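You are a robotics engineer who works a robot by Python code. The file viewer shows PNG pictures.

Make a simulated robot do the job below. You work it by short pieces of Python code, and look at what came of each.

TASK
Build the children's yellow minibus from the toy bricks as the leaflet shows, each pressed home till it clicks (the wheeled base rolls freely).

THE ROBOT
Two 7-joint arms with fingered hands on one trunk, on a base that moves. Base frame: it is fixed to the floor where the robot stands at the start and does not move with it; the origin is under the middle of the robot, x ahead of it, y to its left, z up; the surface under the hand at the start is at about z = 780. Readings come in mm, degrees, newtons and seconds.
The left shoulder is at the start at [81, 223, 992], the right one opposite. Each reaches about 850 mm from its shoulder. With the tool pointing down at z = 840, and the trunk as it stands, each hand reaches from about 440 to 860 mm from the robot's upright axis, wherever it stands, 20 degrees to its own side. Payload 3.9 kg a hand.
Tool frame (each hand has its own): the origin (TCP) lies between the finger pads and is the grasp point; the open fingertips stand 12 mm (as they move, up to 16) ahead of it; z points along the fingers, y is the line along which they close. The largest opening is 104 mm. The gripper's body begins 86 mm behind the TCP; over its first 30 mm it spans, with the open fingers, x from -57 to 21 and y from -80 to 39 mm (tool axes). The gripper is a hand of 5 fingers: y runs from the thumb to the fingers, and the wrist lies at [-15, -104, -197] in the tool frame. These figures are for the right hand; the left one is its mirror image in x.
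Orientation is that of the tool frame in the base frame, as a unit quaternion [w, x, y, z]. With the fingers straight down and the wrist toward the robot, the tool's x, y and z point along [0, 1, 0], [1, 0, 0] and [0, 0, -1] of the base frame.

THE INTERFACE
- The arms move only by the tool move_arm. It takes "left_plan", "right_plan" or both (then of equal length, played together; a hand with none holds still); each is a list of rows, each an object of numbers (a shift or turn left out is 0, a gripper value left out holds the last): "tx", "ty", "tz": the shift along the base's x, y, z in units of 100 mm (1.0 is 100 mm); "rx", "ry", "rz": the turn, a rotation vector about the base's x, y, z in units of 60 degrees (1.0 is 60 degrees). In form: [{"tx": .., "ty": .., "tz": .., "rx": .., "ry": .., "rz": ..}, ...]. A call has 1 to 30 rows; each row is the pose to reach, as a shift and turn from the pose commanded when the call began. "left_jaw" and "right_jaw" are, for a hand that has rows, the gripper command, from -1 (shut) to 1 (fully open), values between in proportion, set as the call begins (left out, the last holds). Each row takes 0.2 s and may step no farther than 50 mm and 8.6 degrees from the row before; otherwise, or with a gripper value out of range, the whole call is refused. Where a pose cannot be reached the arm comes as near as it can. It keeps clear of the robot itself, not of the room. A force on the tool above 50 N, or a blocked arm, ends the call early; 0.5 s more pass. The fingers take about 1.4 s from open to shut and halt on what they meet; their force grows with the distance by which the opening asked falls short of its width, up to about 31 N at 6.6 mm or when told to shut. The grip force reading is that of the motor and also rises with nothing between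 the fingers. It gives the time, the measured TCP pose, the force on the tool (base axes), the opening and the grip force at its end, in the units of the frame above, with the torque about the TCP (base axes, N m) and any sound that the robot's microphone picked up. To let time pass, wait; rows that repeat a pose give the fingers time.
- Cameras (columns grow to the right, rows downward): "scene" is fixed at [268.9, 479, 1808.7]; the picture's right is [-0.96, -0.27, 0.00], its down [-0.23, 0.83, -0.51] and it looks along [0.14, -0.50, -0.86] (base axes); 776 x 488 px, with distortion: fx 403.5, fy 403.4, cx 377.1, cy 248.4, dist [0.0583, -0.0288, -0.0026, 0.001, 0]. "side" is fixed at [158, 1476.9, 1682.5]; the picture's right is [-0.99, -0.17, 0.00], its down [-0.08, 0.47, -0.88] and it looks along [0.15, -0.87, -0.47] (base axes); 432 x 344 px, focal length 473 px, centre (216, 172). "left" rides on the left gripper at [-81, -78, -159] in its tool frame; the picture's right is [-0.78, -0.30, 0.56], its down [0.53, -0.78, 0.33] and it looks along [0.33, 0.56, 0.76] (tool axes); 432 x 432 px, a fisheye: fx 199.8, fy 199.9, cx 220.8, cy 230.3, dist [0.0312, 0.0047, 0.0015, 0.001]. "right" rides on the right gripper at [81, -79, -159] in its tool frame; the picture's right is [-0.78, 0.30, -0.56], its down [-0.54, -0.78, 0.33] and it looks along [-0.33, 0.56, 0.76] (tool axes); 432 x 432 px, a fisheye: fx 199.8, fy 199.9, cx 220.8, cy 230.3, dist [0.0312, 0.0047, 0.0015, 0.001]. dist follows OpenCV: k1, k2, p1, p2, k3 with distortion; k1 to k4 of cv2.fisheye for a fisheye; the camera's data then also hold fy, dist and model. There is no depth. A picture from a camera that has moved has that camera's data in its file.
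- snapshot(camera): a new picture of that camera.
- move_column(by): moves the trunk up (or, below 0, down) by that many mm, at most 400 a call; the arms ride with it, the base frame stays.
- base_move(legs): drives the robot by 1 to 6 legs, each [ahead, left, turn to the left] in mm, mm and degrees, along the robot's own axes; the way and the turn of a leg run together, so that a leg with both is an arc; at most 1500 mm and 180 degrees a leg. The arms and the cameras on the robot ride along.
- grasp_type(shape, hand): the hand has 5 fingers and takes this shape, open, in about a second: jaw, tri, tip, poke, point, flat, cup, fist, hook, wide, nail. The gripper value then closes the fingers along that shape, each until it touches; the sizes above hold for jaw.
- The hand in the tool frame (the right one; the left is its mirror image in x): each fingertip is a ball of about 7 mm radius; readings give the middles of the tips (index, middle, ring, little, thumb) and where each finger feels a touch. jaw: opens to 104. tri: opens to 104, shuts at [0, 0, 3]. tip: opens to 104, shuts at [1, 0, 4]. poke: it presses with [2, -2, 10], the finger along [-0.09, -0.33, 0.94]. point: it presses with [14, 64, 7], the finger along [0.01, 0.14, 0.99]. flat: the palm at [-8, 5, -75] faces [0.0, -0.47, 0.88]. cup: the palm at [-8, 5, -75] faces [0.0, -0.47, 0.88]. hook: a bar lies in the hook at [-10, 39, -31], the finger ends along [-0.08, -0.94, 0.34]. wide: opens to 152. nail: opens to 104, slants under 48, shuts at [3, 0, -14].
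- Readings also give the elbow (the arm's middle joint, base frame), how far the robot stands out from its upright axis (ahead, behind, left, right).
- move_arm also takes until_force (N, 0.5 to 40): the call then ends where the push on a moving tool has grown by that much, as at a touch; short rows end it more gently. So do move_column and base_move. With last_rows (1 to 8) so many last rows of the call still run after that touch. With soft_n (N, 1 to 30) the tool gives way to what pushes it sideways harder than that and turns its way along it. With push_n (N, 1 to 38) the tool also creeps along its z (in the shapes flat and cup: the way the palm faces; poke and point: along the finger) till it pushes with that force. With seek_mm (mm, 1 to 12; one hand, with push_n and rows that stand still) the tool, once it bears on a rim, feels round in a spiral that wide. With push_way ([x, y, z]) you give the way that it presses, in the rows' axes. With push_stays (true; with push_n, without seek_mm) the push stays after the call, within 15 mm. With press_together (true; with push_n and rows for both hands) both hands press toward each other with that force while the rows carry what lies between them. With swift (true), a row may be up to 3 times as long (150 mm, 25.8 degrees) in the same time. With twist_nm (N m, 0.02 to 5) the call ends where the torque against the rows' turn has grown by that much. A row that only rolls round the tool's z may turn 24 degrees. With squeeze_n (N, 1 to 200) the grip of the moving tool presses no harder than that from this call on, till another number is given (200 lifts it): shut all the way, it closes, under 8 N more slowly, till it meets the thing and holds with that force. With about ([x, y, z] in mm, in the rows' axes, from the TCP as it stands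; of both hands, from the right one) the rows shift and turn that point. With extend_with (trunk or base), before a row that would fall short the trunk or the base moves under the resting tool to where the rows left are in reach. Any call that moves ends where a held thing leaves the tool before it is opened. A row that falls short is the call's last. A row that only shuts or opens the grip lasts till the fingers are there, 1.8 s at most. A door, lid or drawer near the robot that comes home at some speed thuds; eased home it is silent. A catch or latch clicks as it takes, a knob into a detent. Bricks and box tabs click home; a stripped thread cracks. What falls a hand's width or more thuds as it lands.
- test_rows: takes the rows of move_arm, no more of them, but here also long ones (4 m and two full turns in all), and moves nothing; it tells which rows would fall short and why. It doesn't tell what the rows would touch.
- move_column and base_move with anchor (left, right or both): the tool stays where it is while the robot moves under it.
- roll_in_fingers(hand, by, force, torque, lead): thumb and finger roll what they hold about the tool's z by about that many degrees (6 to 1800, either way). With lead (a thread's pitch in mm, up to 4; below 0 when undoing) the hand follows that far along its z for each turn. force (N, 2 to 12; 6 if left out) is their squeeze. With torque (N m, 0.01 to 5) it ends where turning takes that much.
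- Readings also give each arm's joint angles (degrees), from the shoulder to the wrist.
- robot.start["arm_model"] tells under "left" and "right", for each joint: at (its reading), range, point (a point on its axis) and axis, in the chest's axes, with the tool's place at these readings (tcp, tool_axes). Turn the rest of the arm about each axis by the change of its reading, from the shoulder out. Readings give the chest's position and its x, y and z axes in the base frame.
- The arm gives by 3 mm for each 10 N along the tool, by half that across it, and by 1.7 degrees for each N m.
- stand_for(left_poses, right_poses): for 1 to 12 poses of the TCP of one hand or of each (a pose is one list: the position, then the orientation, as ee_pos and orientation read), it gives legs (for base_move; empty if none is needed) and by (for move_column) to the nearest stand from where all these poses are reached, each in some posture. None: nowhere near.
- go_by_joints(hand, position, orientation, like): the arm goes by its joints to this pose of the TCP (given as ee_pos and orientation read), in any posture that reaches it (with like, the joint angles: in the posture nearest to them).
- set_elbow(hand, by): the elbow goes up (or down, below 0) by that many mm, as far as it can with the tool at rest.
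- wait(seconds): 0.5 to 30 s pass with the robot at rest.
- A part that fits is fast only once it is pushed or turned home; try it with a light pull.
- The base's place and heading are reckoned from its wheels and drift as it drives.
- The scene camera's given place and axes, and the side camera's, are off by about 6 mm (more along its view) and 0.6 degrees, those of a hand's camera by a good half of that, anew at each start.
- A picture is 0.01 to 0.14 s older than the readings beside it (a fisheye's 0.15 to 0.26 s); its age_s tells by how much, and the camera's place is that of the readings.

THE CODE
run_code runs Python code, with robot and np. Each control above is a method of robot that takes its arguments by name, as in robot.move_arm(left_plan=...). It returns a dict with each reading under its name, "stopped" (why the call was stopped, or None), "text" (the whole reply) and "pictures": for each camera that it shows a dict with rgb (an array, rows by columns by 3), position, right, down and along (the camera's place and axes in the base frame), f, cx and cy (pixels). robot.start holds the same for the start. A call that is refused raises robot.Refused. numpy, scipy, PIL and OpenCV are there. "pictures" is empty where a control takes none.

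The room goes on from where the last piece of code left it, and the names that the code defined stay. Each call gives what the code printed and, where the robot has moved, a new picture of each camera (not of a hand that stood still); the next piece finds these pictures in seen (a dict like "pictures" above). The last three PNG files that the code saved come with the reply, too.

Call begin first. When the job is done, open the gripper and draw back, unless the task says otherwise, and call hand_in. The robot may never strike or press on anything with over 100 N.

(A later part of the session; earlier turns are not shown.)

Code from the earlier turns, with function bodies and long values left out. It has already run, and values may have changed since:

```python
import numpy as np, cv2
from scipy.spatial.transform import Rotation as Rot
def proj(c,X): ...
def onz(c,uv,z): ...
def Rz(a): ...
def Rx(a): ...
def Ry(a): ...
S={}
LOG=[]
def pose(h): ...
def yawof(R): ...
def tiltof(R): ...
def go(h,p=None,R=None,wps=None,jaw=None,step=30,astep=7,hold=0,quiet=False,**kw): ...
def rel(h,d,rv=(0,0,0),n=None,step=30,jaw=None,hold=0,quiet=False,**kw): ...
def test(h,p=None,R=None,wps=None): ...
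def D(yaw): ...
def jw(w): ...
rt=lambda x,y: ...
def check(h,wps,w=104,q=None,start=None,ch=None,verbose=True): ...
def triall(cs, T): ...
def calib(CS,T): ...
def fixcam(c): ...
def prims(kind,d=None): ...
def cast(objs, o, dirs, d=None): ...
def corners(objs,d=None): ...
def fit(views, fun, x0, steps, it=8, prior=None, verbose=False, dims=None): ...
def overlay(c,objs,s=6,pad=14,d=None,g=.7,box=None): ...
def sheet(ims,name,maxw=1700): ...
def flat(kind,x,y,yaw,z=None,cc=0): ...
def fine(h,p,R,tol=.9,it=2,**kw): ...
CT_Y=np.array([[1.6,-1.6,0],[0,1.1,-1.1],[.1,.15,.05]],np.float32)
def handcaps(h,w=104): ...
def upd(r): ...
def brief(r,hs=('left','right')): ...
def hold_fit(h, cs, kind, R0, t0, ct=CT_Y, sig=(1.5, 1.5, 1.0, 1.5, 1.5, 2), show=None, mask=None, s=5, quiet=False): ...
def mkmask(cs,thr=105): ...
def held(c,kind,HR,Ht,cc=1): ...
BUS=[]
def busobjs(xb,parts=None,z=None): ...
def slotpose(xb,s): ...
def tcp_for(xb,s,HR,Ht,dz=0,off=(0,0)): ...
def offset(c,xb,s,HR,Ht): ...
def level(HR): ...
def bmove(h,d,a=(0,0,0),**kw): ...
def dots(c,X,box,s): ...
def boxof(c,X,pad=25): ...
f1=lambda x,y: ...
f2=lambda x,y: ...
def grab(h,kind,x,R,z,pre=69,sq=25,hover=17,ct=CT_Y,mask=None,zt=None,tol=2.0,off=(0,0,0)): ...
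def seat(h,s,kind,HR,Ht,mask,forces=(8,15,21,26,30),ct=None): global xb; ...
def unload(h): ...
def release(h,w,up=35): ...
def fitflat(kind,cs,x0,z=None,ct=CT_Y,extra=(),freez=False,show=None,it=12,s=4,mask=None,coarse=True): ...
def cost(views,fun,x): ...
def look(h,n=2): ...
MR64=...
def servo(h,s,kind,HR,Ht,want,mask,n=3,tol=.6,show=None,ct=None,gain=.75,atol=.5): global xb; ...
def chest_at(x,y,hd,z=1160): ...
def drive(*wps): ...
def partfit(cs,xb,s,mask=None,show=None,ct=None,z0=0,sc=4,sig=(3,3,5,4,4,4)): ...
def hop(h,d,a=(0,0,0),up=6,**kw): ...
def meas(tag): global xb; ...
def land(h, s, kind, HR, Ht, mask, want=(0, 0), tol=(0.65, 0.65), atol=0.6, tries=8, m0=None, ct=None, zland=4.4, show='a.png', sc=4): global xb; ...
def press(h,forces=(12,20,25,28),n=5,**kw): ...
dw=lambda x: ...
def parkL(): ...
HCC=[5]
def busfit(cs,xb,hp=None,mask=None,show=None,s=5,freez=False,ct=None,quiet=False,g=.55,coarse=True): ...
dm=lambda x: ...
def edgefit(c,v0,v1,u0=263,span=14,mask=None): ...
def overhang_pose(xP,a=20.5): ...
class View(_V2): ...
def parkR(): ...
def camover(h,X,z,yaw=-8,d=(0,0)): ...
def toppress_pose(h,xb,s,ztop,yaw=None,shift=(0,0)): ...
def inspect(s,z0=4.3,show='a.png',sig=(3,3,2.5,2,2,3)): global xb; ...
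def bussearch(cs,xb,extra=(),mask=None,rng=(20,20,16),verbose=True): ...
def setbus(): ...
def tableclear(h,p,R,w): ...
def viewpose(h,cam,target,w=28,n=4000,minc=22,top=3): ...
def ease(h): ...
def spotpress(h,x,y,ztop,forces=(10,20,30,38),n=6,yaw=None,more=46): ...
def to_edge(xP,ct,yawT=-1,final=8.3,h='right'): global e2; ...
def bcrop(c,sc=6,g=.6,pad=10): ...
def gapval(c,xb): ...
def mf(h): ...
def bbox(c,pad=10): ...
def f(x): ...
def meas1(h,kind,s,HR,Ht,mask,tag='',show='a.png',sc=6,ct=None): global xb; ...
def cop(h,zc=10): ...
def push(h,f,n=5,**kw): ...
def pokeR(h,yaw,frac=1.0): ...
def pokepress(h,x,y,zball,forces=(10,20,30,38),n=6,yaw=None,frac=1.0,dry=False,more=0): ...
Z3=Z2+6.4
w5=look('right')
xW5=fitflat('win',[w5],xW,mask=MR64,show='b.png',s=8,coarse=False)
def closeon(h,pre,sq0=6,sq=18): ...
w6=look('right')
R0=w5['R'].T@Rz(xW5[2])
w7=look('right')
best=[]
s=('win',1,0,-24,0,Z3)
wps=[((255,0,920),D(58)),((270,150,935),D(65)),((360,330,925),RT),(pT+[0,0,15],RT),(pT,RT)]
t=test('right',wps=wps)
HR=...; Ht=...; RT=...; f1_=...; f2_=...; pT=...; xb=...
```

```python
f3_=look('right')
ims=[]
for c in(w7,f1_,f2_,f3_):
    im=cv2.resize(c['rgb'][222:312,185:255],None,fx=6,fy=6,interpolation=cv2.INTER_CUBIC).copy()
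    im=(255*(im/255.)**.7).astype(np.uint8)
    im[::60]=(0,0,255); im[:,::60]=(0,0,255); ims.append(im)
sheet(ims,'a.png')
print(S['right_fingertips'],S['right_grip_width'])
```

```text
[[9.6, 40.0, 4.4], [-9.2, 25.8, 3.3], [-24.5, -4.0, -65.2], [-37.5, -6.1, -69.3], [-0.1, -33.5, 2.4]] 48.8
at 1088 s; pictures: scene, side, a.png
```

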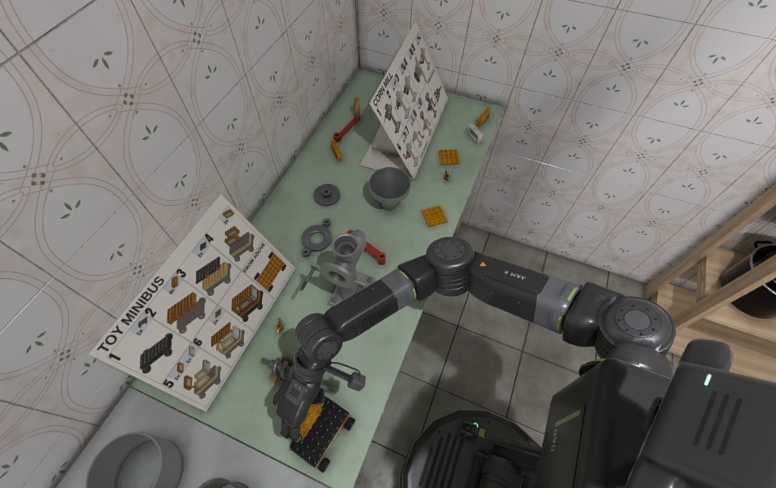

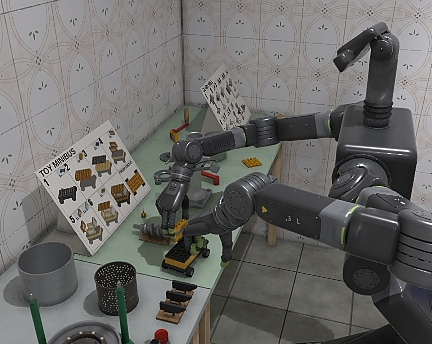

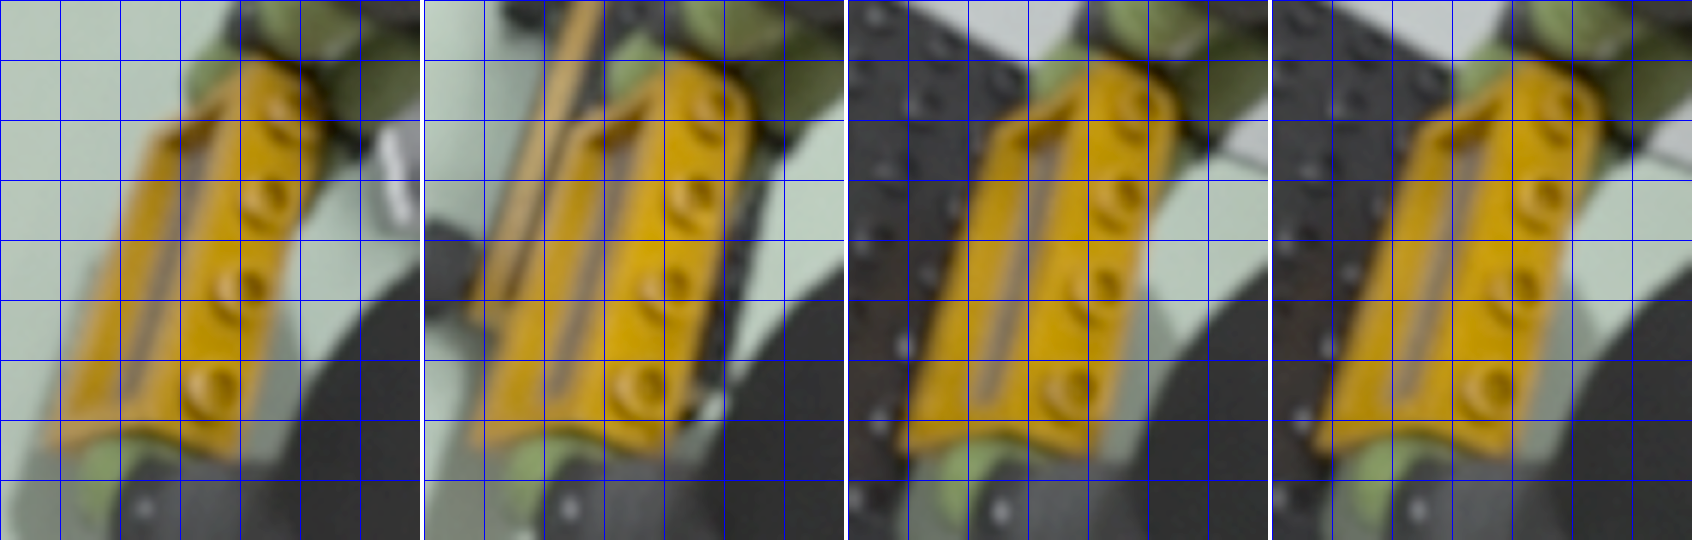

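```python
HH={}
def meas2(h,kind,s,mask,tag='',show='a.png',sc=7,ct=CT_Y,sig=(.7,.7,.4,1,1,1),coarse=False):
    global xb
    c=look(h); HR,Ht=hold_fit(h,[c],kind,*HH[h],mask=mask,sig=sig,ct=ct,quiet=True); HH[h]=(HR,Ht); r1=fit.rms
    xb=busfit([c],xb,hp=(kind,HR,Ht),mask=mask,quiet=True,coarse=coarse,show=show,s=sc)
    print(tag,'Ht',Ht,'rms %.2f %.2f'%(r1,fit.rms),'bus',xb,end=' ')
    d,a=offset(c,xb,s,HR,Ht); return c,d,a
def pmove(h,e,t,**kw):
    # shift e / turn t (bus axes) about the held part's origin
    Rb=Rz(xb[2]); p,R=pose(h); r=R@HH[h][1]; Q=Rot.from_rotvec(Rb@t,degrees=True).as_matrix()
    return Rb.T@(Rb@e+r-Q@r)
def land2(h,s,kind,mask,want=(0,0),tol=(.6,.6),atol=.8,tries=7,zland=4.4,ct=CT_Y,sc=7,f=2.5):
    want=np.array(want,float)
    c,d,a=meas2(h,kind,s,mask,'now',ct=ct,sc=sc); m=d.copy(); n=1
    for i in range(tries):
        good=(np.abs(d[:2]-want)<tol).all() and abs(a[2])<atol and np.abs(a[:2]).max()<1.5
        if good and d[2]<zland+3.4:
            r=rel(h,(0,0,0),n=5,push_n=f,push_way=[0,0,-1],quiet=True); c,d,a=meas2(h,kind,s,mask,'landed F%.1f'%S[h+'_force'][2],ct=ct,sc=sc)
            if (np.abs(d[:2]-want)<np.array(tol)+.2).all() and d[2]<zland+1.5: return True
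            m[2]=d[2]-.8; m[:2]+=(d[:2]-m[:2])/(n+1)
        e=np.r_[want,zland+2.0]-m
        if np.abs(e[:2]).max()>8: print('too far'); return False
        t=-a*[.7,.7,.85]*(np.abs(a)>[.5,.5,.3]); e2=pmove(h,e,t)
        if np.linalg.norm(e)<2.5: hop(h,e2,t,up=2.5,until_force=3)
        else: bmove(h,e2,t,n=3+int(np.linalg.norm(e)/3),quiet=True,until_force=3)
        m=m+e; c,d,a=meas2(h,kind,s,mask,'try',ct=ct,sc=sc); n=min(n+1,2); m+=(d-m)/n
    return False
HH['right']=(HR,Ht)
ok=land2('right',s,'win',MR64); print(ok)
```

```text
now Ht [-1.56  3.76 24.89] rms 1.44 2.04 bus [427.47 401.57  72.95] offset along,across,up [-2.18 -1.48 25.79] turn [ 0.46 -0.41  0.56]
try Ht [-1.48  3.42 24.67] rms 1.21 1.90 bus [427.84 401.63  73.07] offset along,across,up [-1.42  0.7   7.2 ] turn [ 0.87 -0.25 -0.14]
try Ht [-1.35  3.24 24.35] rms 1.35 2.00 bus [427.81 401.33  73.2 ] offset along,across,up [-0.5   2.49  7.89] turn [ 0.05  0.01 -0.17]
try Ht [-1.26  2.99 24.14] rms 1.34 1.97 bus [428.75 401.57  73.1 ] offset along,across,up [0.34 2.02 6.77] turn [-0.02  0.23 -0.17]
try Ht [-1.22  2.9  24.08] rms 1.23 1.88 bus [428.38 400.62  73.02] offset along,across,up [-0.18  0.77  6.26] turn [-0.01  0.28 -0.24]
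try Ht [-1.16  2.75 23.94] rms 1.27 1.90 bus [428.13 400.04  73.06] offset along,across,up [-0.56 -0.19  6.96] turn [ 0.01  0.47 -0.34]
landed F3.4 Ht [-1.21  3.1  24.11] rms 1.20 1.87 bus [429.12 400.43  73.04] offset along,across,up [-0.01 -0.16  2.99] turn [ 0.14  0.22 -0.31]
True
at 1101 s; pictures: scene, right, side, a.png
```

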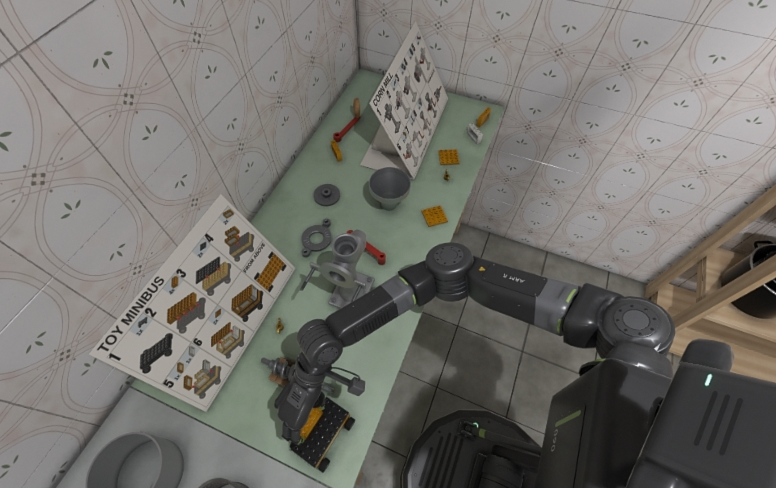

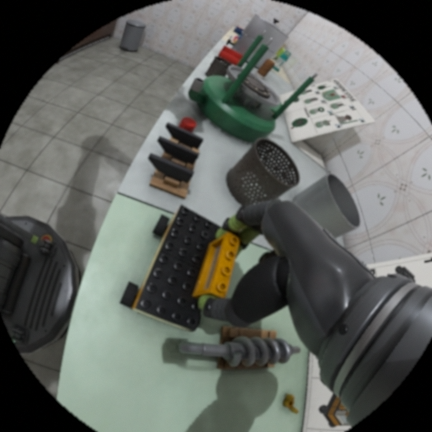

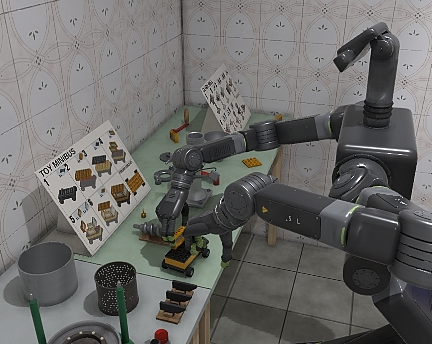

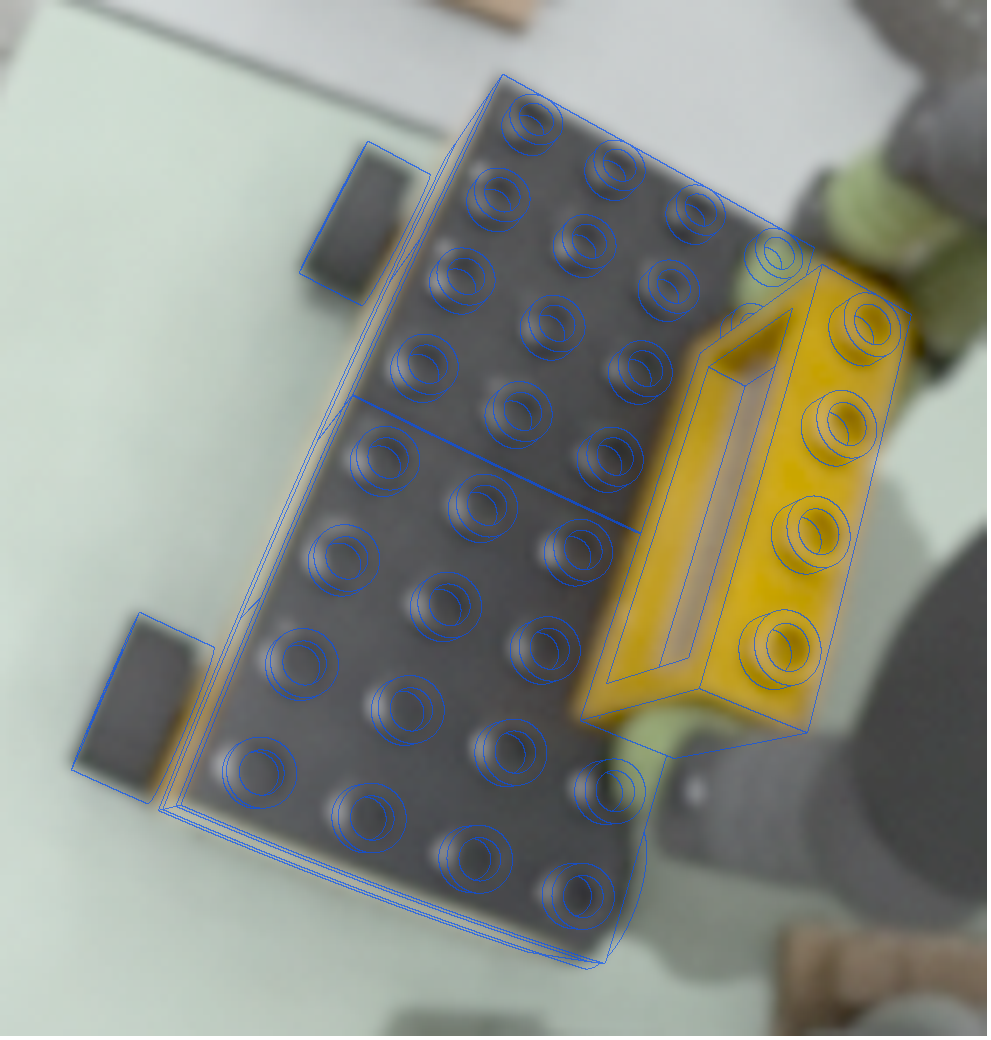

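```python
ok=press('right',(7,11,15,19),push_way=[0,0,-1]); print(ok)
c,d,a=meas2('right','win',s,MR64,'pressed',sig=(1.5,1.5,1.5,3,3,3))
```

```text
push 7 [452.6 392.4 864.1] F [0.9, -0.6, 6.7] cop [ -6.82 -17.42] w 48.9 [[8.0, 36.6, 4.0], [-3.9, 33.2, -0.4], None, None, [0.4, -27.3, 2.9]] []
push 11 [451.1 391.8 862.5] F [-0.7, 0.7, 8.9] cop [  4.5  -20.08] w 49.0 [[8.3, 35.5, 4.1], [-4.0, 33.3, -0.6], None, None, [-1.0, -27.7, 2.8]] []
push 15 [450.8 391.1 859. ] F [-1.4, 0.1, 13.0] cop [ -6.2  -22.47] w 49.8 [[8.3, 35.7, 3.2], [-4.3, 33.1, 2.2], None, None, [0.3, -27.1, 2.8]] ['heard: click']
True
pressed Ht [-1.18  3.26 22.76] rms 1.24 1.90 bus [429.32 402.39  72.99] offset along,across,up [0.04 0.14 0.21] turn [-1.52  0.08 -0.07]
at 1105 s; pictures: scene, right, side, a.png
```

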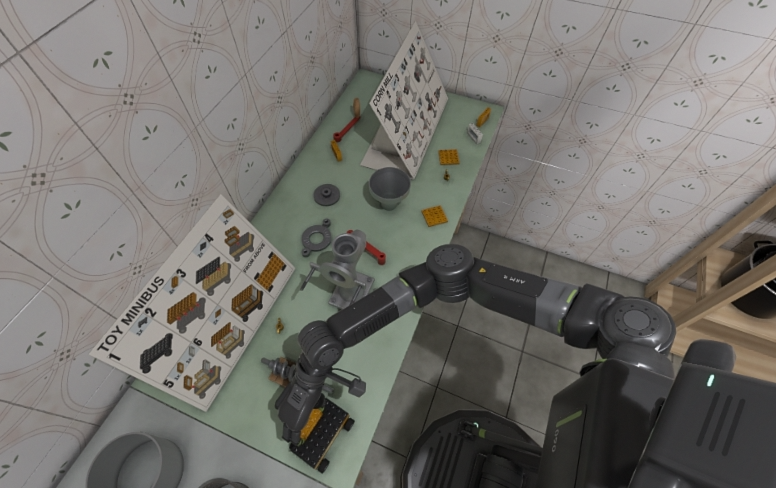

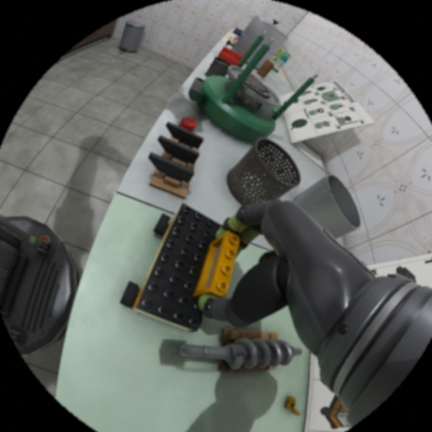

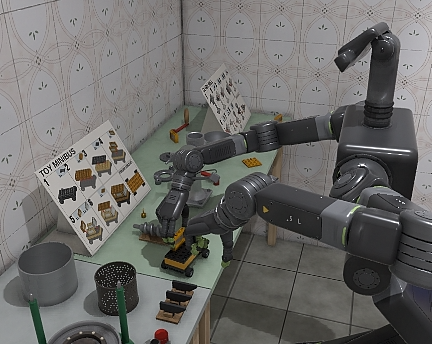

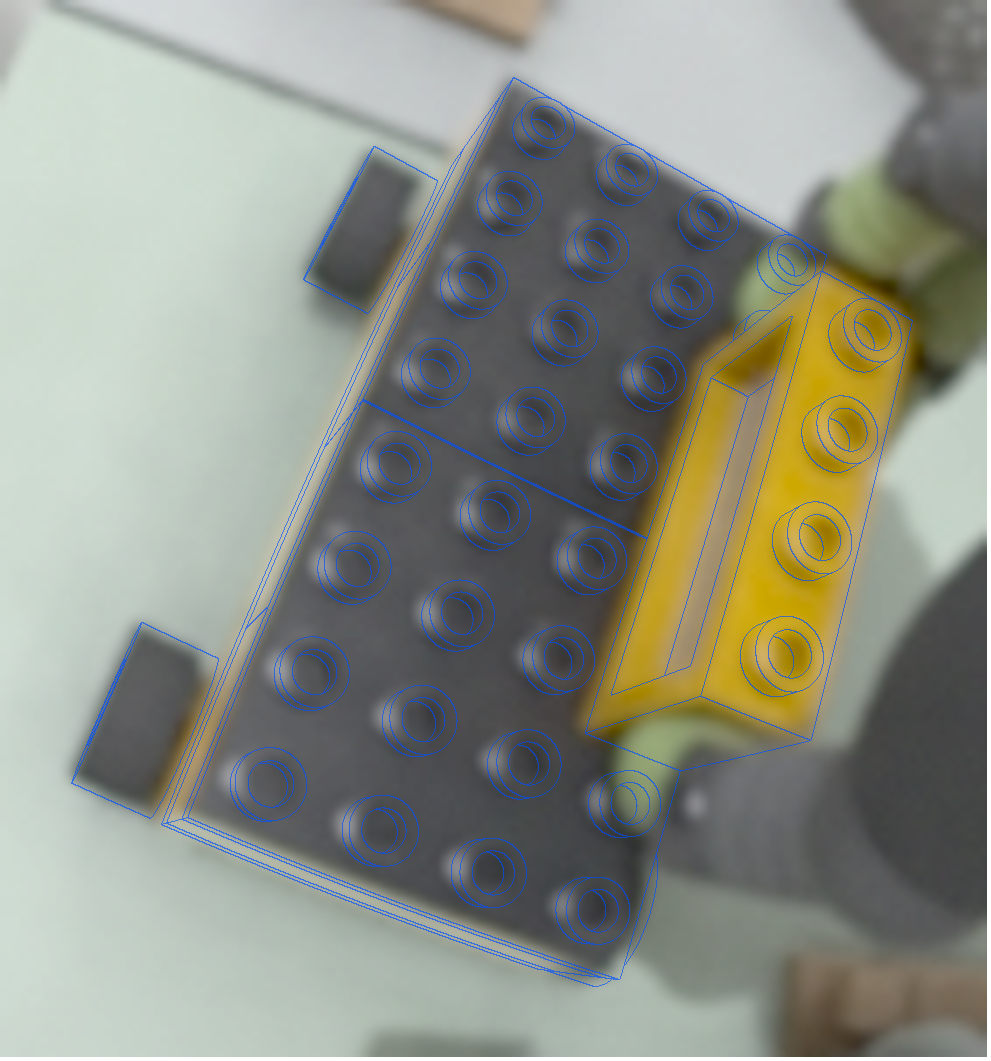

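```python
def letgo(h,w0,w1,up=45):
    for i in range(5):
        F=mf(h); print('F',F,end='; ')
        if F[2]<3: break
        rel(h,(0,0,min(F[2]*.25,5)),n=4,quiet=True)
    rel(h,(0,0,0),n=3,jaw=-1,squeeze_n=5,quiet=True)
    for ww in np.linspace(w0,w1,4): rel(h,(0,0,0),n=2,jaw=jw(ww),quiet=True)
    print(S[h+'_fingertips'],S.get(h+'_touch'),S[h+'_force'])
    if S.get(h+'_touch'): print('still touching'); return False
    r=rel(h,(0,0,up),step=6,until_force=3); return not r['stopped']
n0=len(LOG)
ok=letgo('right',56,82)
def sounds(n0): print('sounds:',[(l['time_s'],u) for l in LOG[n0:] for u in l['text'].split('\n') if 'heard' in u])
sounds(n0)
c=look('right'); x=partfit([c],xb,s,mask=MR64,z0=0,show='a.png',sc=7); xb=x[:3]
```

```text
F [-0.4   0.19 13.59]; F [-2.37  0.33  8.8 ]; F [-0.99  0.35  6.23]; F [-1.3   0.45  3.37]; F [-1.91  0.56  3.86]; [[9.3, 48.5, 4.3], [-9.2, 47.2, 4.0], [-25.3, -7.1, -55.9], [-37.5, -7.6, -61.5], [-0.2, -48.7, 2.6]] None [1.2, -0.4, 0.0]
R [453.5 390.4 904. ] yaw 69.6 tilt 4.9 F [-0.5, -0.5, -0.8] T [-0.02, 0.04, 0.01] w 81.9 gf 0.0 q [74, 14, -74, 76, 88, -62, -21] el [239, 56, 1075] 
sounds: []
bus [428.72 403.69  73.06] part offset [-0.92 -0.27  1.59] turn [-0.86  0.5  -0.09] sd [0.2  0.16 0.31 0.22 0.24 0.18] rms 2.05
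at 1120 s; pictures: scene, right, side, a.png
```

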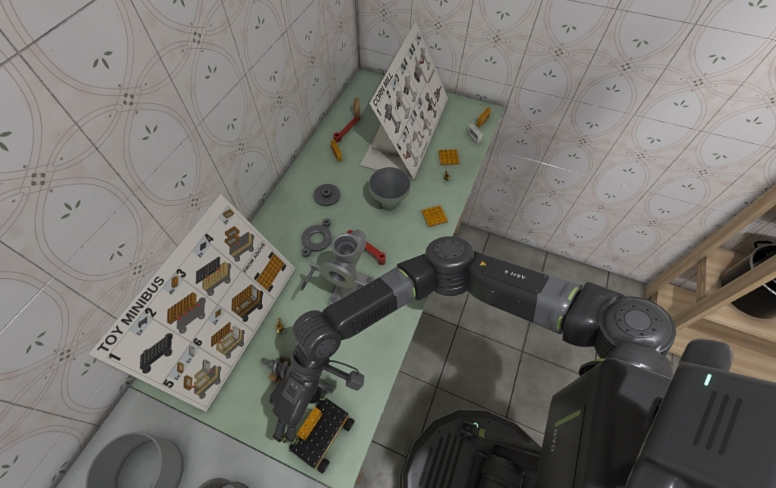

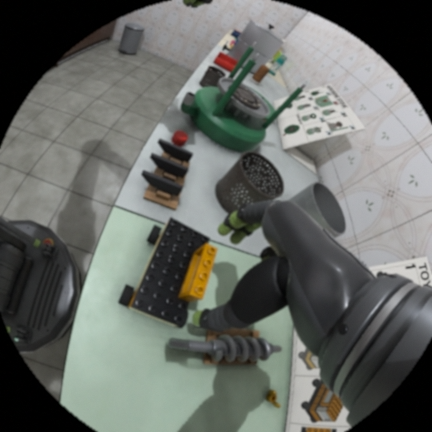

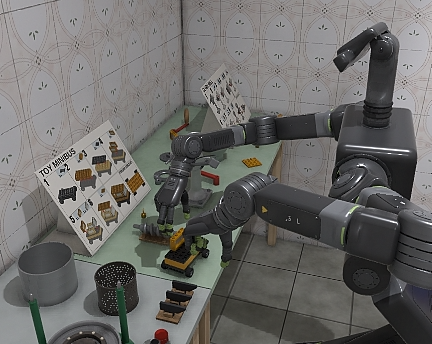

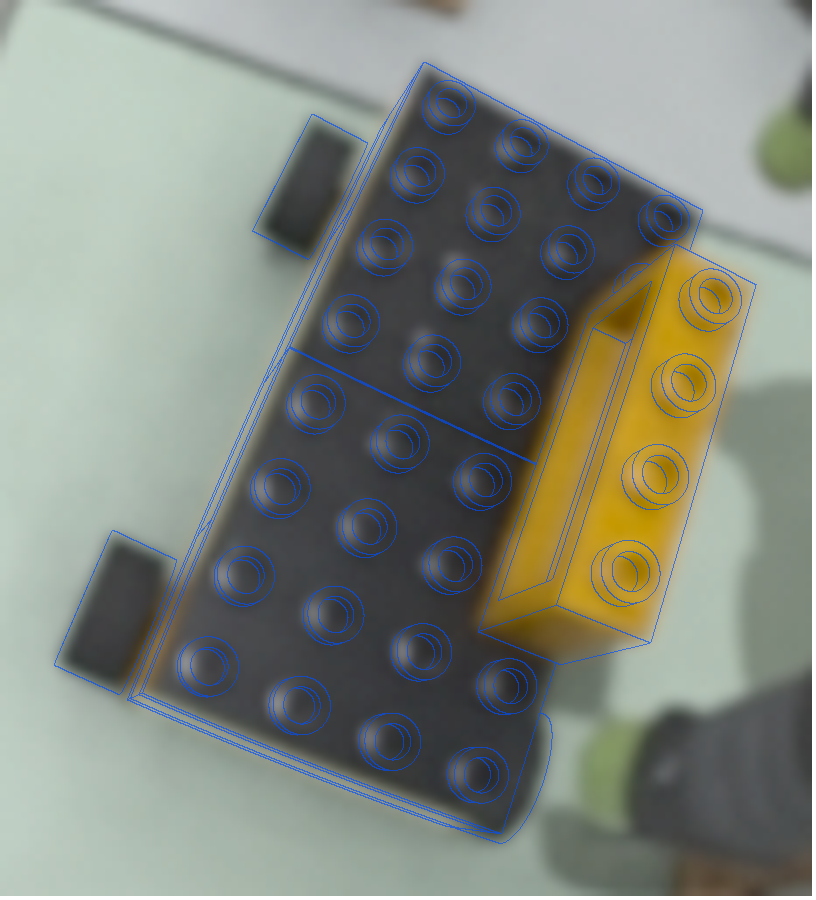

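```python
BUS.append(s); setbus()
wps=[((420,380,960),D(60)),((300,250,1020),D(30)),((270,130,1115),D(0))]
check('right',wps,w=80)
go('right',wps=wps,step=30,quiet=True)
go('left',(290,700,1115),D(-20),step=30,quiet=True)
r=upd(robot.grasp_type(shape='tip',hand='right')); brief(r); print(S['right_fingertips'],S['stands out'],S['chest position'])
r=drive((-40,190,0))
```

```text
to [420. 380. 960.] err 0 q [78, 21, -74, 95, 76, -65, 3] el [229, 26, 1100] [('bus', ('mid', 57)), ('auger', ('thumb', 136)), ('mill', ('fore', 139))]
to [ 300.  250. 1020.] err 0 q [81, 48, -66, 135, 68, -80, 46] el [136, -95, 1133] [('bus', ('mid', 72)), ('mill', ('mid', 132)), ('auger', ('thumb', 157))]
to [ 270.  130. 1115.] err 0 q [94, 64, -56, 137, 83, -97, 62] el [59, -139, 1187] [('mill', ('mid', 122)), ('bus', ('idx', 193)), ('auger', ('idx', 249))]
L [ 287.2  700.2 1113.8] yaw -20.6 tilt 0.2 F [-0.5, -0.7, -0.5] T [-0.01, 0.04, -0.01] w 59.1 gf 0.0 q [50, 122, -28, 134, 113, -55, 15] el [-67, 900, 1294] 
R [ 268.6  130.8 1117.8] yaw 0.5 tilt 0.5 F [0.0, 0.2, 0.5] T [-0.02, -0.01, 0.0] w 95.0 gf 0.2 q [97, 64, -59, 137, 84, -97, 62] el [61, -143, 1194] 
[[0.8, 56.8, 4.0], [-10.6, -1.5, -43.7], [-25.3, -7.1, -55.9], [-37.5, -7.6, -61.5], [0.1, -59.4, 0.6]] [417.0, 376.0, 584.0, 578.0] [-68.6, 389.1, 1171.6]
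L [ 253.3  551.3 1113.1] yaw -12.7 tilt 0.2 F [-0.9, -0.9, -0.2] T [0.02, 0.01, 0.0] w 59.1 gf 0.0 q [50, 122, -28, 134, 113, -55, 15] el [-124, 702, 1297] 
R [ 313.8  -16.5 1116.8] yaw 8.4 tilt 0.5 F [0.2, 0.8, 0.6] T [0.04, 0.0, -0.01] w 96.3 gf 0.0 q [97, 64, -59, 137, 84, -97, 62] el [144, -312, 1194] 
[-37.2, 195.6, 0.0]
at 1130 s; pictures: scene, right, left, side
```

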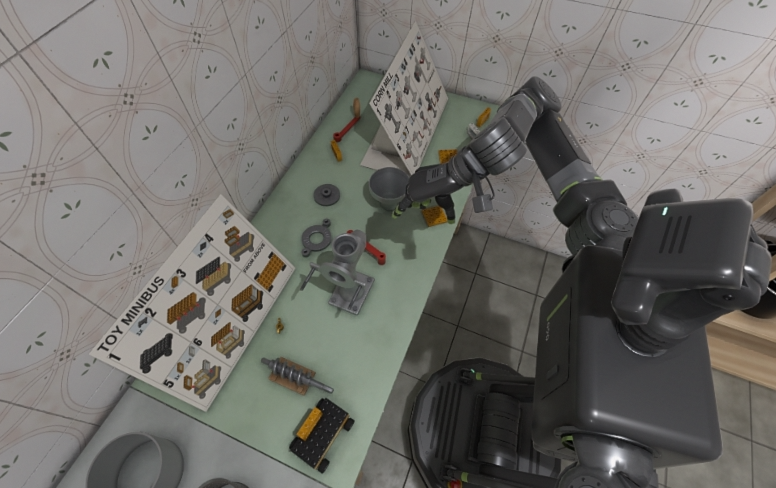

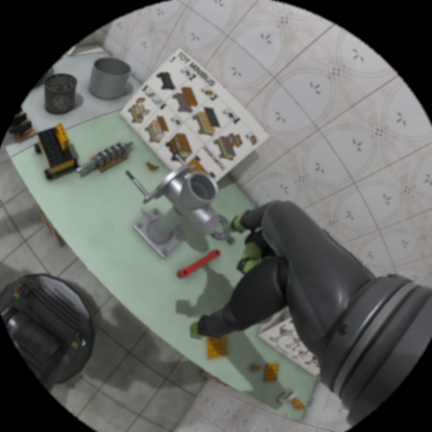

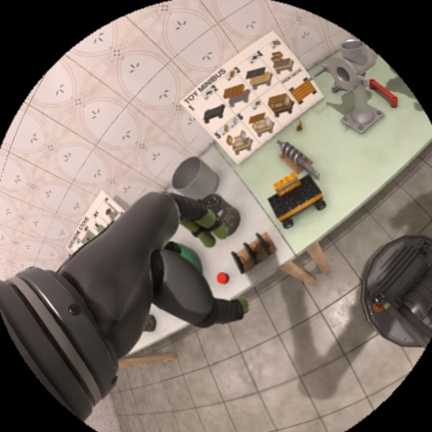

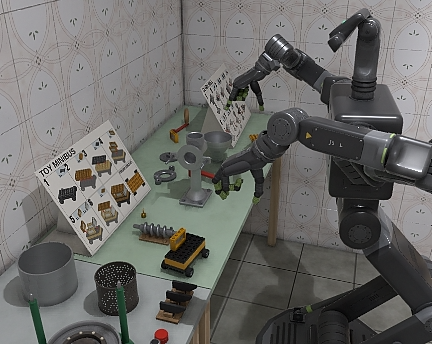

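```python
r=drive((130,190,0))
Rg=D(-45)@Ry(-20)
wps=[((560,-100,1110),D(-15)),((660,-270,1050),D(-35)@Ry(-10)),((690,-400,930),Rg),((672,-445,813),Rg)]
check('right',wps,w=76); print(test('right',wps=wps))
print(Rg[:,2])
```

```text
L [ 419.3  546.9 1113.2] yaw -12.7 tilt 0.3 F [0.4, -0.1, -0.5] T [-0.04, 0.02, -0.01] w 59.1 gf 0.1 q [50, 122, -28, 134, 113, -55, 15] el [40, 694, 1297] 
R [ 478.8  -19.5 1116.6] yaw 8.4 tilt 0.4 F [0.3, -0.8, 0.2] T [0.02, 0.02, -0.03] w 96.3 gf 0.1 q [97, 64, -59, 137, 84, -97, 62] el [308, -317, 1191] 
[127.0, 191.3, 0.1]
to [ 560. -100. 1110.] err 0 q [95, 64, -64, 122, 70, -100, 65] el [303, -319, 1186] [('mill', ('thumb', 88)), ('busleaf', ('idx', 207)), ('wall', ('idx', 215))]
to [ 660. -270. 1050.] err 0 q [90, 62, -73, 90, 52, -93, 53] el [317, -312, 1170] [('wall', ('idx', 92)), ('mill', ('thumb', 136)), ('millleaf', ('lit', 164))]
to [ 690. -400.  930.] err 0 q [82, 54, -80, 58, 44, -77, 47] el [351, -285, 1135] [('wall', ('idx', 42)), ('millleaf', ('wrist', 102)), ('disc', ('thumb', 128))]
to [ 672. -445.  813.] err 0 q [70, 51, -81, 44, 44, -59, 48] el [351, -275, 1089] [('crank', ('mid', 6)), ('wall', ('idx', 45)), ('millleaf', ('fore', 51))]
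every row is in reach
right fingertips at the last pose, as now bent (base frame): [[712.0, -487.0, 812.0], [674.0, -437.0, 861.0], [663.0, -444.0, 874.0], [656.0, -449.0, 885.0], [629.0, -404.0, 813.0]]
[-0.24 -0.24 -0.94]
at 1135 s; pictures: scene, right, left, side
```

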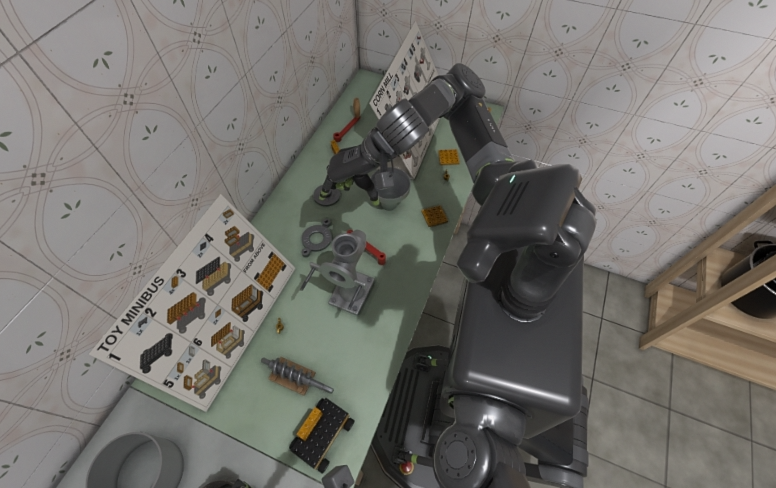

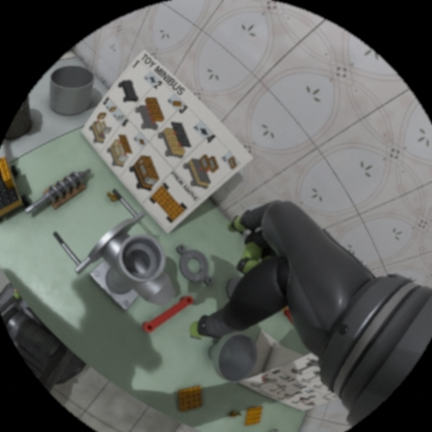

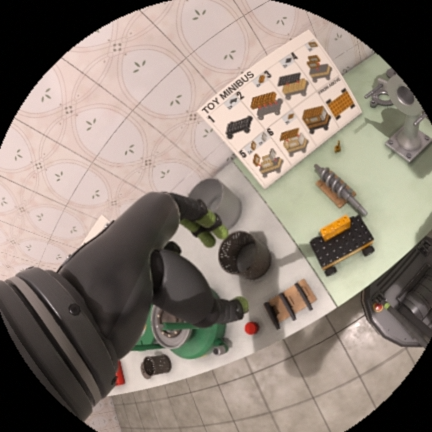

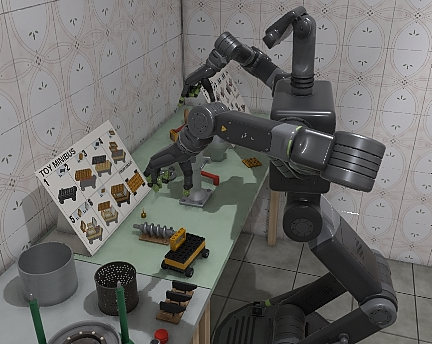

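```python
go('right',wps=wps[:2],step=25,jaw=jw(76),quiet=True); u1=look('right')
go('right',(665,-400,950),Rg,step=15,until_force=5,quiet=False); u2=look('right')
ims=[]
for c in(u1,u2):
    uv=proj(c,np.array([672,-445,800.])).astype(int); ims.append(cv2.resize(c['rgb'][max(uv[1]-50,0):uv[1]+50,uv[0]-50:uv[0]+50],None,fx=7,fy=7,interpolation=cv2.INTER_CUBIC))
sheet(ims,'a.png')
```

```text
R [ 666.9 -401.5  948.9] yaw -45.2 tilt 19.7 F [-0.4, 1.0, -0.3] T [-0.02, 0.03, 0.02] w 77.8 gf 0.1 q [82, 60, -78, 68, 44, -81, 49] el [326, -307, 1138]
at 1149 s; pictures: scene, right, side, a.png
```

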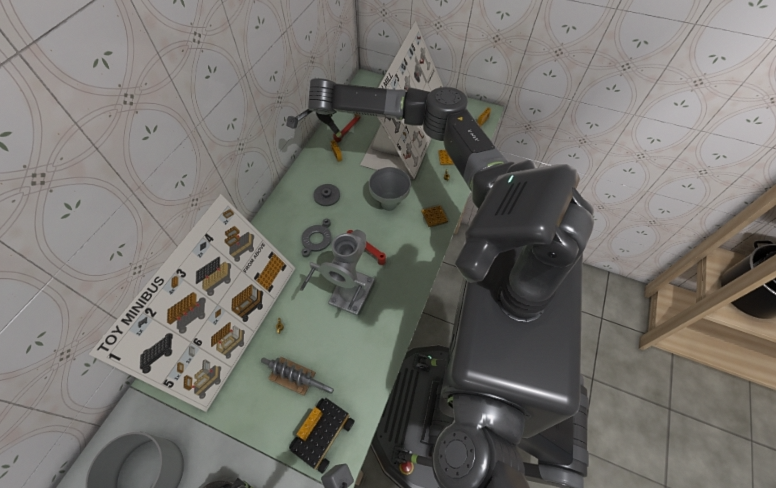

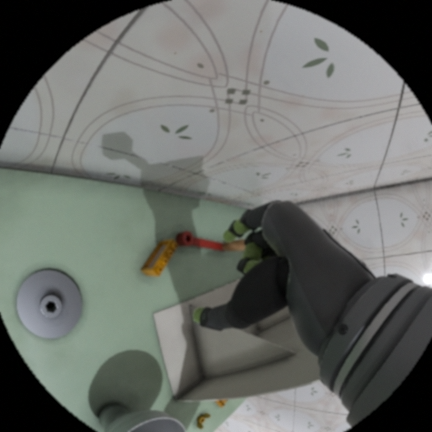

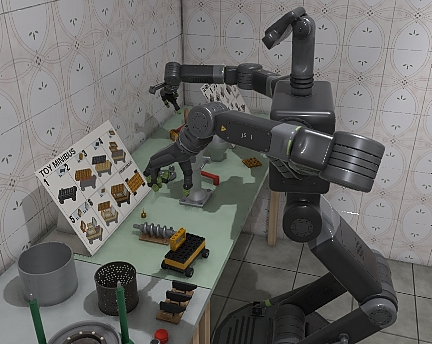

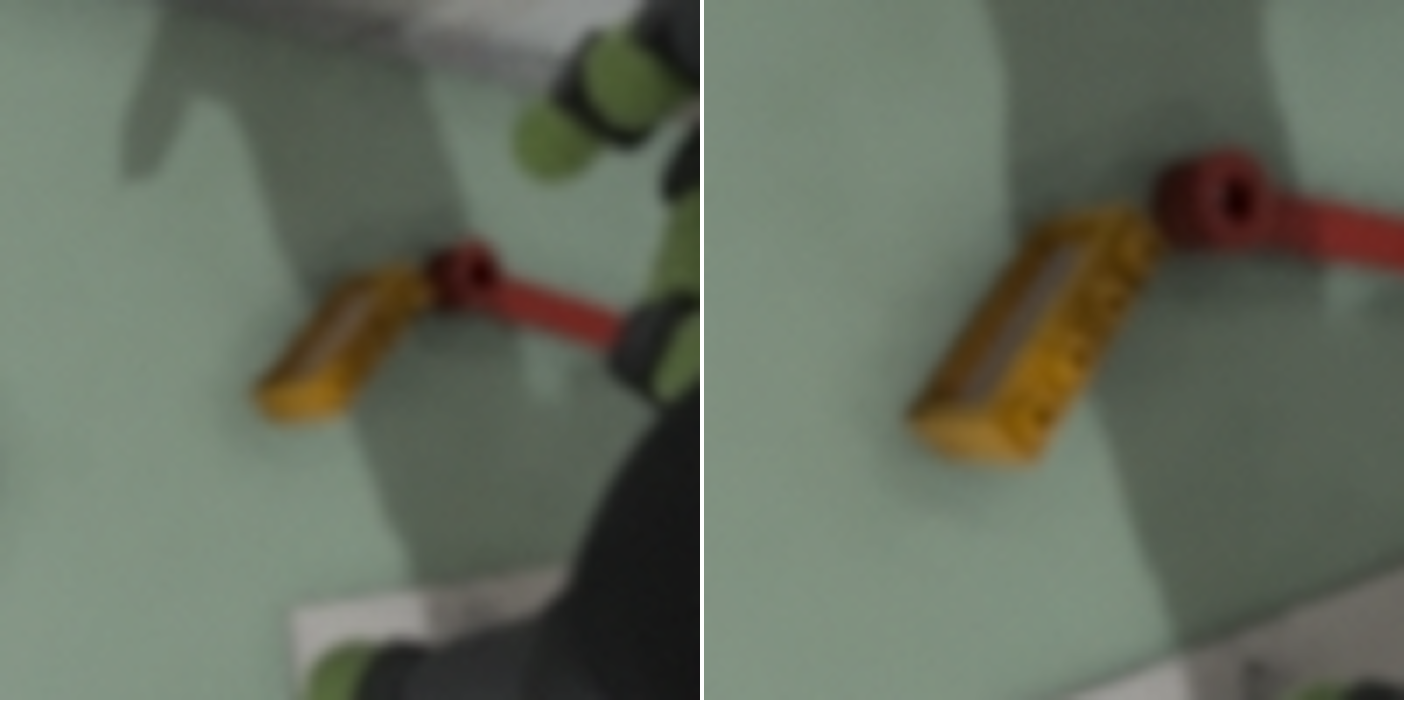

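```python
xW=fitflat('win',[u1,u2],[672,-445,-45],mask=MR64)
xW=fitflat('win',[u2],xW,mask=MR64,show='a.png',s=10)
# crank boss top centre from both views
b=[]
for c,px in((u1,(480,268)),(u2,(1232-704,197))):
    uv=proj(c,np.array([672,-445,800.])).astype(int); b.append((np.array(px)+.5)/7-.5+uv-50)
for z in(795,800,805,810): print(z,onz(u1,b[0],z),onz(u2,b[1],z))
Bz=onz(u2,b[1],803); print('boss in window frame',Rz(xW[2]).T@(Bz-np.r_[xW[:2],779.7]))
```

```text
win [ 678.44 -440.45  -50.77] sd [0.22 0.34 0.6 ] rms 0.99
win [ 678.59 -440.33  -50.78] sd [0.25 0.38 0.7 ] rms 1.01
795 [ 701.47 -517.01  795.  ] [ 700.   -514.03  795.  ]
800 [ 700.95 -512.23  800.  ] [ 700.12 -509.33  800.  ]
805 [ 700.43 -507.45  805.  ] [ 700.24 -504.62  805.  ]
810 [ 699.91 -502.67  810.  ] [ 700.36 -499.92  810.  ]
boss in window frame [ 64.93 -25.1   23.3 ]
at 1149 s; pictures: a.png
```

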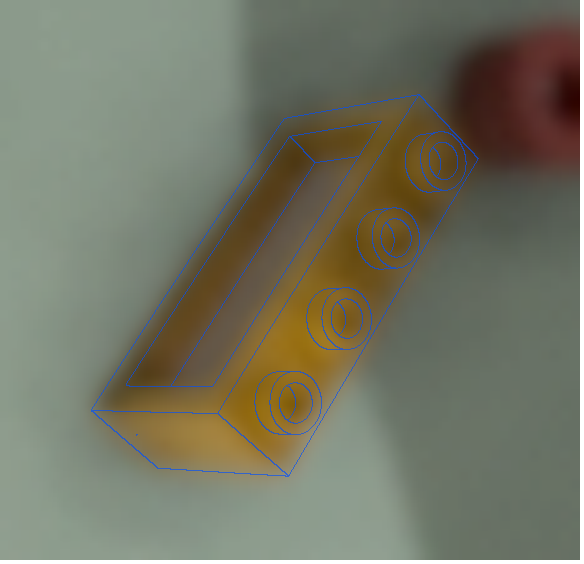

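```python
def winpose(xW,tilt,zc=28,yawadd=0):
    R=D(xW[2]+yawadd)@Ry(-tilt); return np.r_[xW[:2],779.7+zc]-R@np.array([.4,-1.3,3.3]),R
for tl in(8,14,20):
    pg,Rg=winpose(xW,tl); check('right',[(pg+[0,0,50],Rg),(pg,Rg)],w=76)
pg,Rg=winpose(xW,16); print(test('right',wps=[(pg+[0,0,50],Rg),(pg,Rg)]))
```

```text
to [ 679.46 -441.3   861.02] err 0 q [73, 58, -76, 52, 49, -62, 53] el [329, -299, 1107] [('millleaf', ('fore', 33)), ('crank', ('mid', 46)), ('wall', ('idx', 55))]
to [ 679.46 -441.3   811.02] err 0 q [68, 54, -77, 46, 49, -56, 54] el [338, -287, 1086] [('crank', ('mid', 8)), ('millleaf', ('fore', 32)), ('wall', ('idx', 55))]
to [ 679.73 -441.08  861.  ] err 0 q [74, 54, -78, 48, 46, -66, 51] el [345, -286, 1106] [('crank', ('mid', 47)), ('millleaf', ('fore', 48)), ('wall', ('idx', 51))]
to [ 679.73 -441.08  811.  ] err 0 q [70, 50, -78, 42, 46, -59, 53] el [354, -273, 1084] [('crank', ('mid', 8)), ('millleaf', ('fore', 48)), ('wall', ('idx', 51))]
to [ 679.99 -440.86  860.94] err 0 q [75, 50, -80, 44, 43, -69, 49] el [362, -272, 1105] [('wall', ('idx', 47)), ('crank', ('mid', 48)), ('millleaf', ('fore', 63))]
to [ 679.99 -440.86  810.94] err 0 q [71, 46, -80, 37, 43, -62, 50] el [372, -255, 1082] [('crank', ('mid', 8)), ('wall', ('idx', 47)), ('millleaf', ('fore', 66))]
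every row is in reach
right fingertips at the last pose, as now bent (base frame): [[707.0, -476.0, 808.0], [680.0, -435.0, 860.0], [668.0, -441.0, 872.0], [660.0, -446.0, 882.0], [649.0, -406.0, 809.0]]
at 1149 s; pictures: scene, side
```

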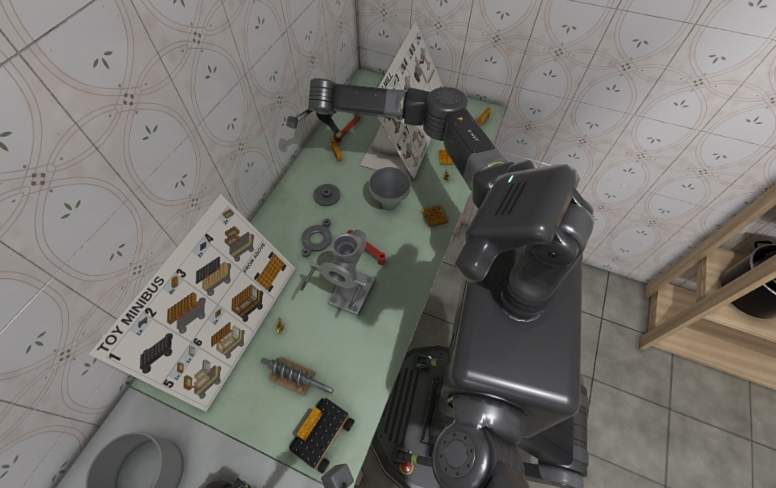

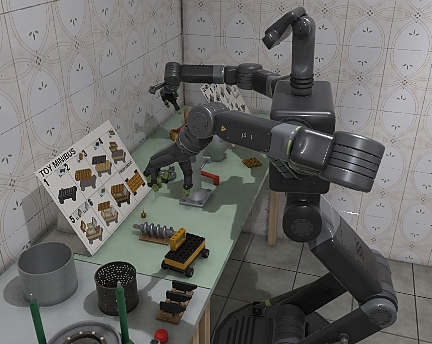

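```python
go('right',pg+[0,0,45],Rg,step=10,until_force=4,quiet=True)
u3=look('right'); xW=fitflat('win',[u3],xW,mask=MR64)
def winerr(c,xW,zc=28):
    t=c['R'].T@(np.r_[xW[:2],779.7+zc]-c['tcp']); print('grip point in tool',t,'yaw err %.2f'%((xW[2]-np.degrees(np.arctan2(c['R'][1,1],c['R'][0,1]))+90)%180-90)); return t
def pinchwin(h,xW,tilt,zc=28,ct=CT_Y,mask=None,posef=None,tolx=.9):
    posef=posef or (lambda x:winpose(x,tilt,zc))
    pg,Rg=posef(xW)
    go(h,pg+[0,0,24],Rg,step=5,until_force=3,quiet=True); fine(h,pg+[0,0,24],Rg,step=4,it=1,until_force=3)
    r=go(h,pg,Rg,step=3,until_force=2)
    if r['stopped']: return xW,None
    for i in range(4):
        c=look(h); xW=fitflat('win',[c],xW,mask=mask,ct=ct,coarse=False,show='a.png',s=8); t=winerr(c,xW,zc); e=t-[.4*(1 if h=='right' else -1),-1.3,3.3]
        if abs(e[0])<tolx and abs(e[1])<2 and abs(e[2])<2.5: return xW,c
        r=rel(h,c['R']@e*.9,n=3,until_force=2,quiet=True)
    return xW,None
xW,u4=pinchwin('right',xW,16,mask=MR64); print(S['right_fingertips'])
```

```text
win [ 676.83 -440.91  -51.22] sd [0.17 0.25 0.56] rms 0.84
R [ 680.4 -440.6  811.3] yaw -51.5 tilt 16.3 F [-0.5, -0.5, 1.4] T [0.01, 0.0, 0.0] w 77.8 gf 0.0 q [70, 50, -78, 42, 44, -62, 53] el [358, -268, 1085] 
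win [ 677.49 -440.39  -51.52] sd [0.25 0.35 0.72] rms 0.69
grip point in tool [-0.27 -1.8   3.8 ] yaw err -0.12
[[0.0, 44.8, 4.1], [-8.7, -4.1, -48.2], [-25.3, -7.1, -55.9], [-37.5, -7.6, -61.5], [0.0, -45.3, 3.8]]
at 1159 s; pictures: scene, right, side, a.png
```

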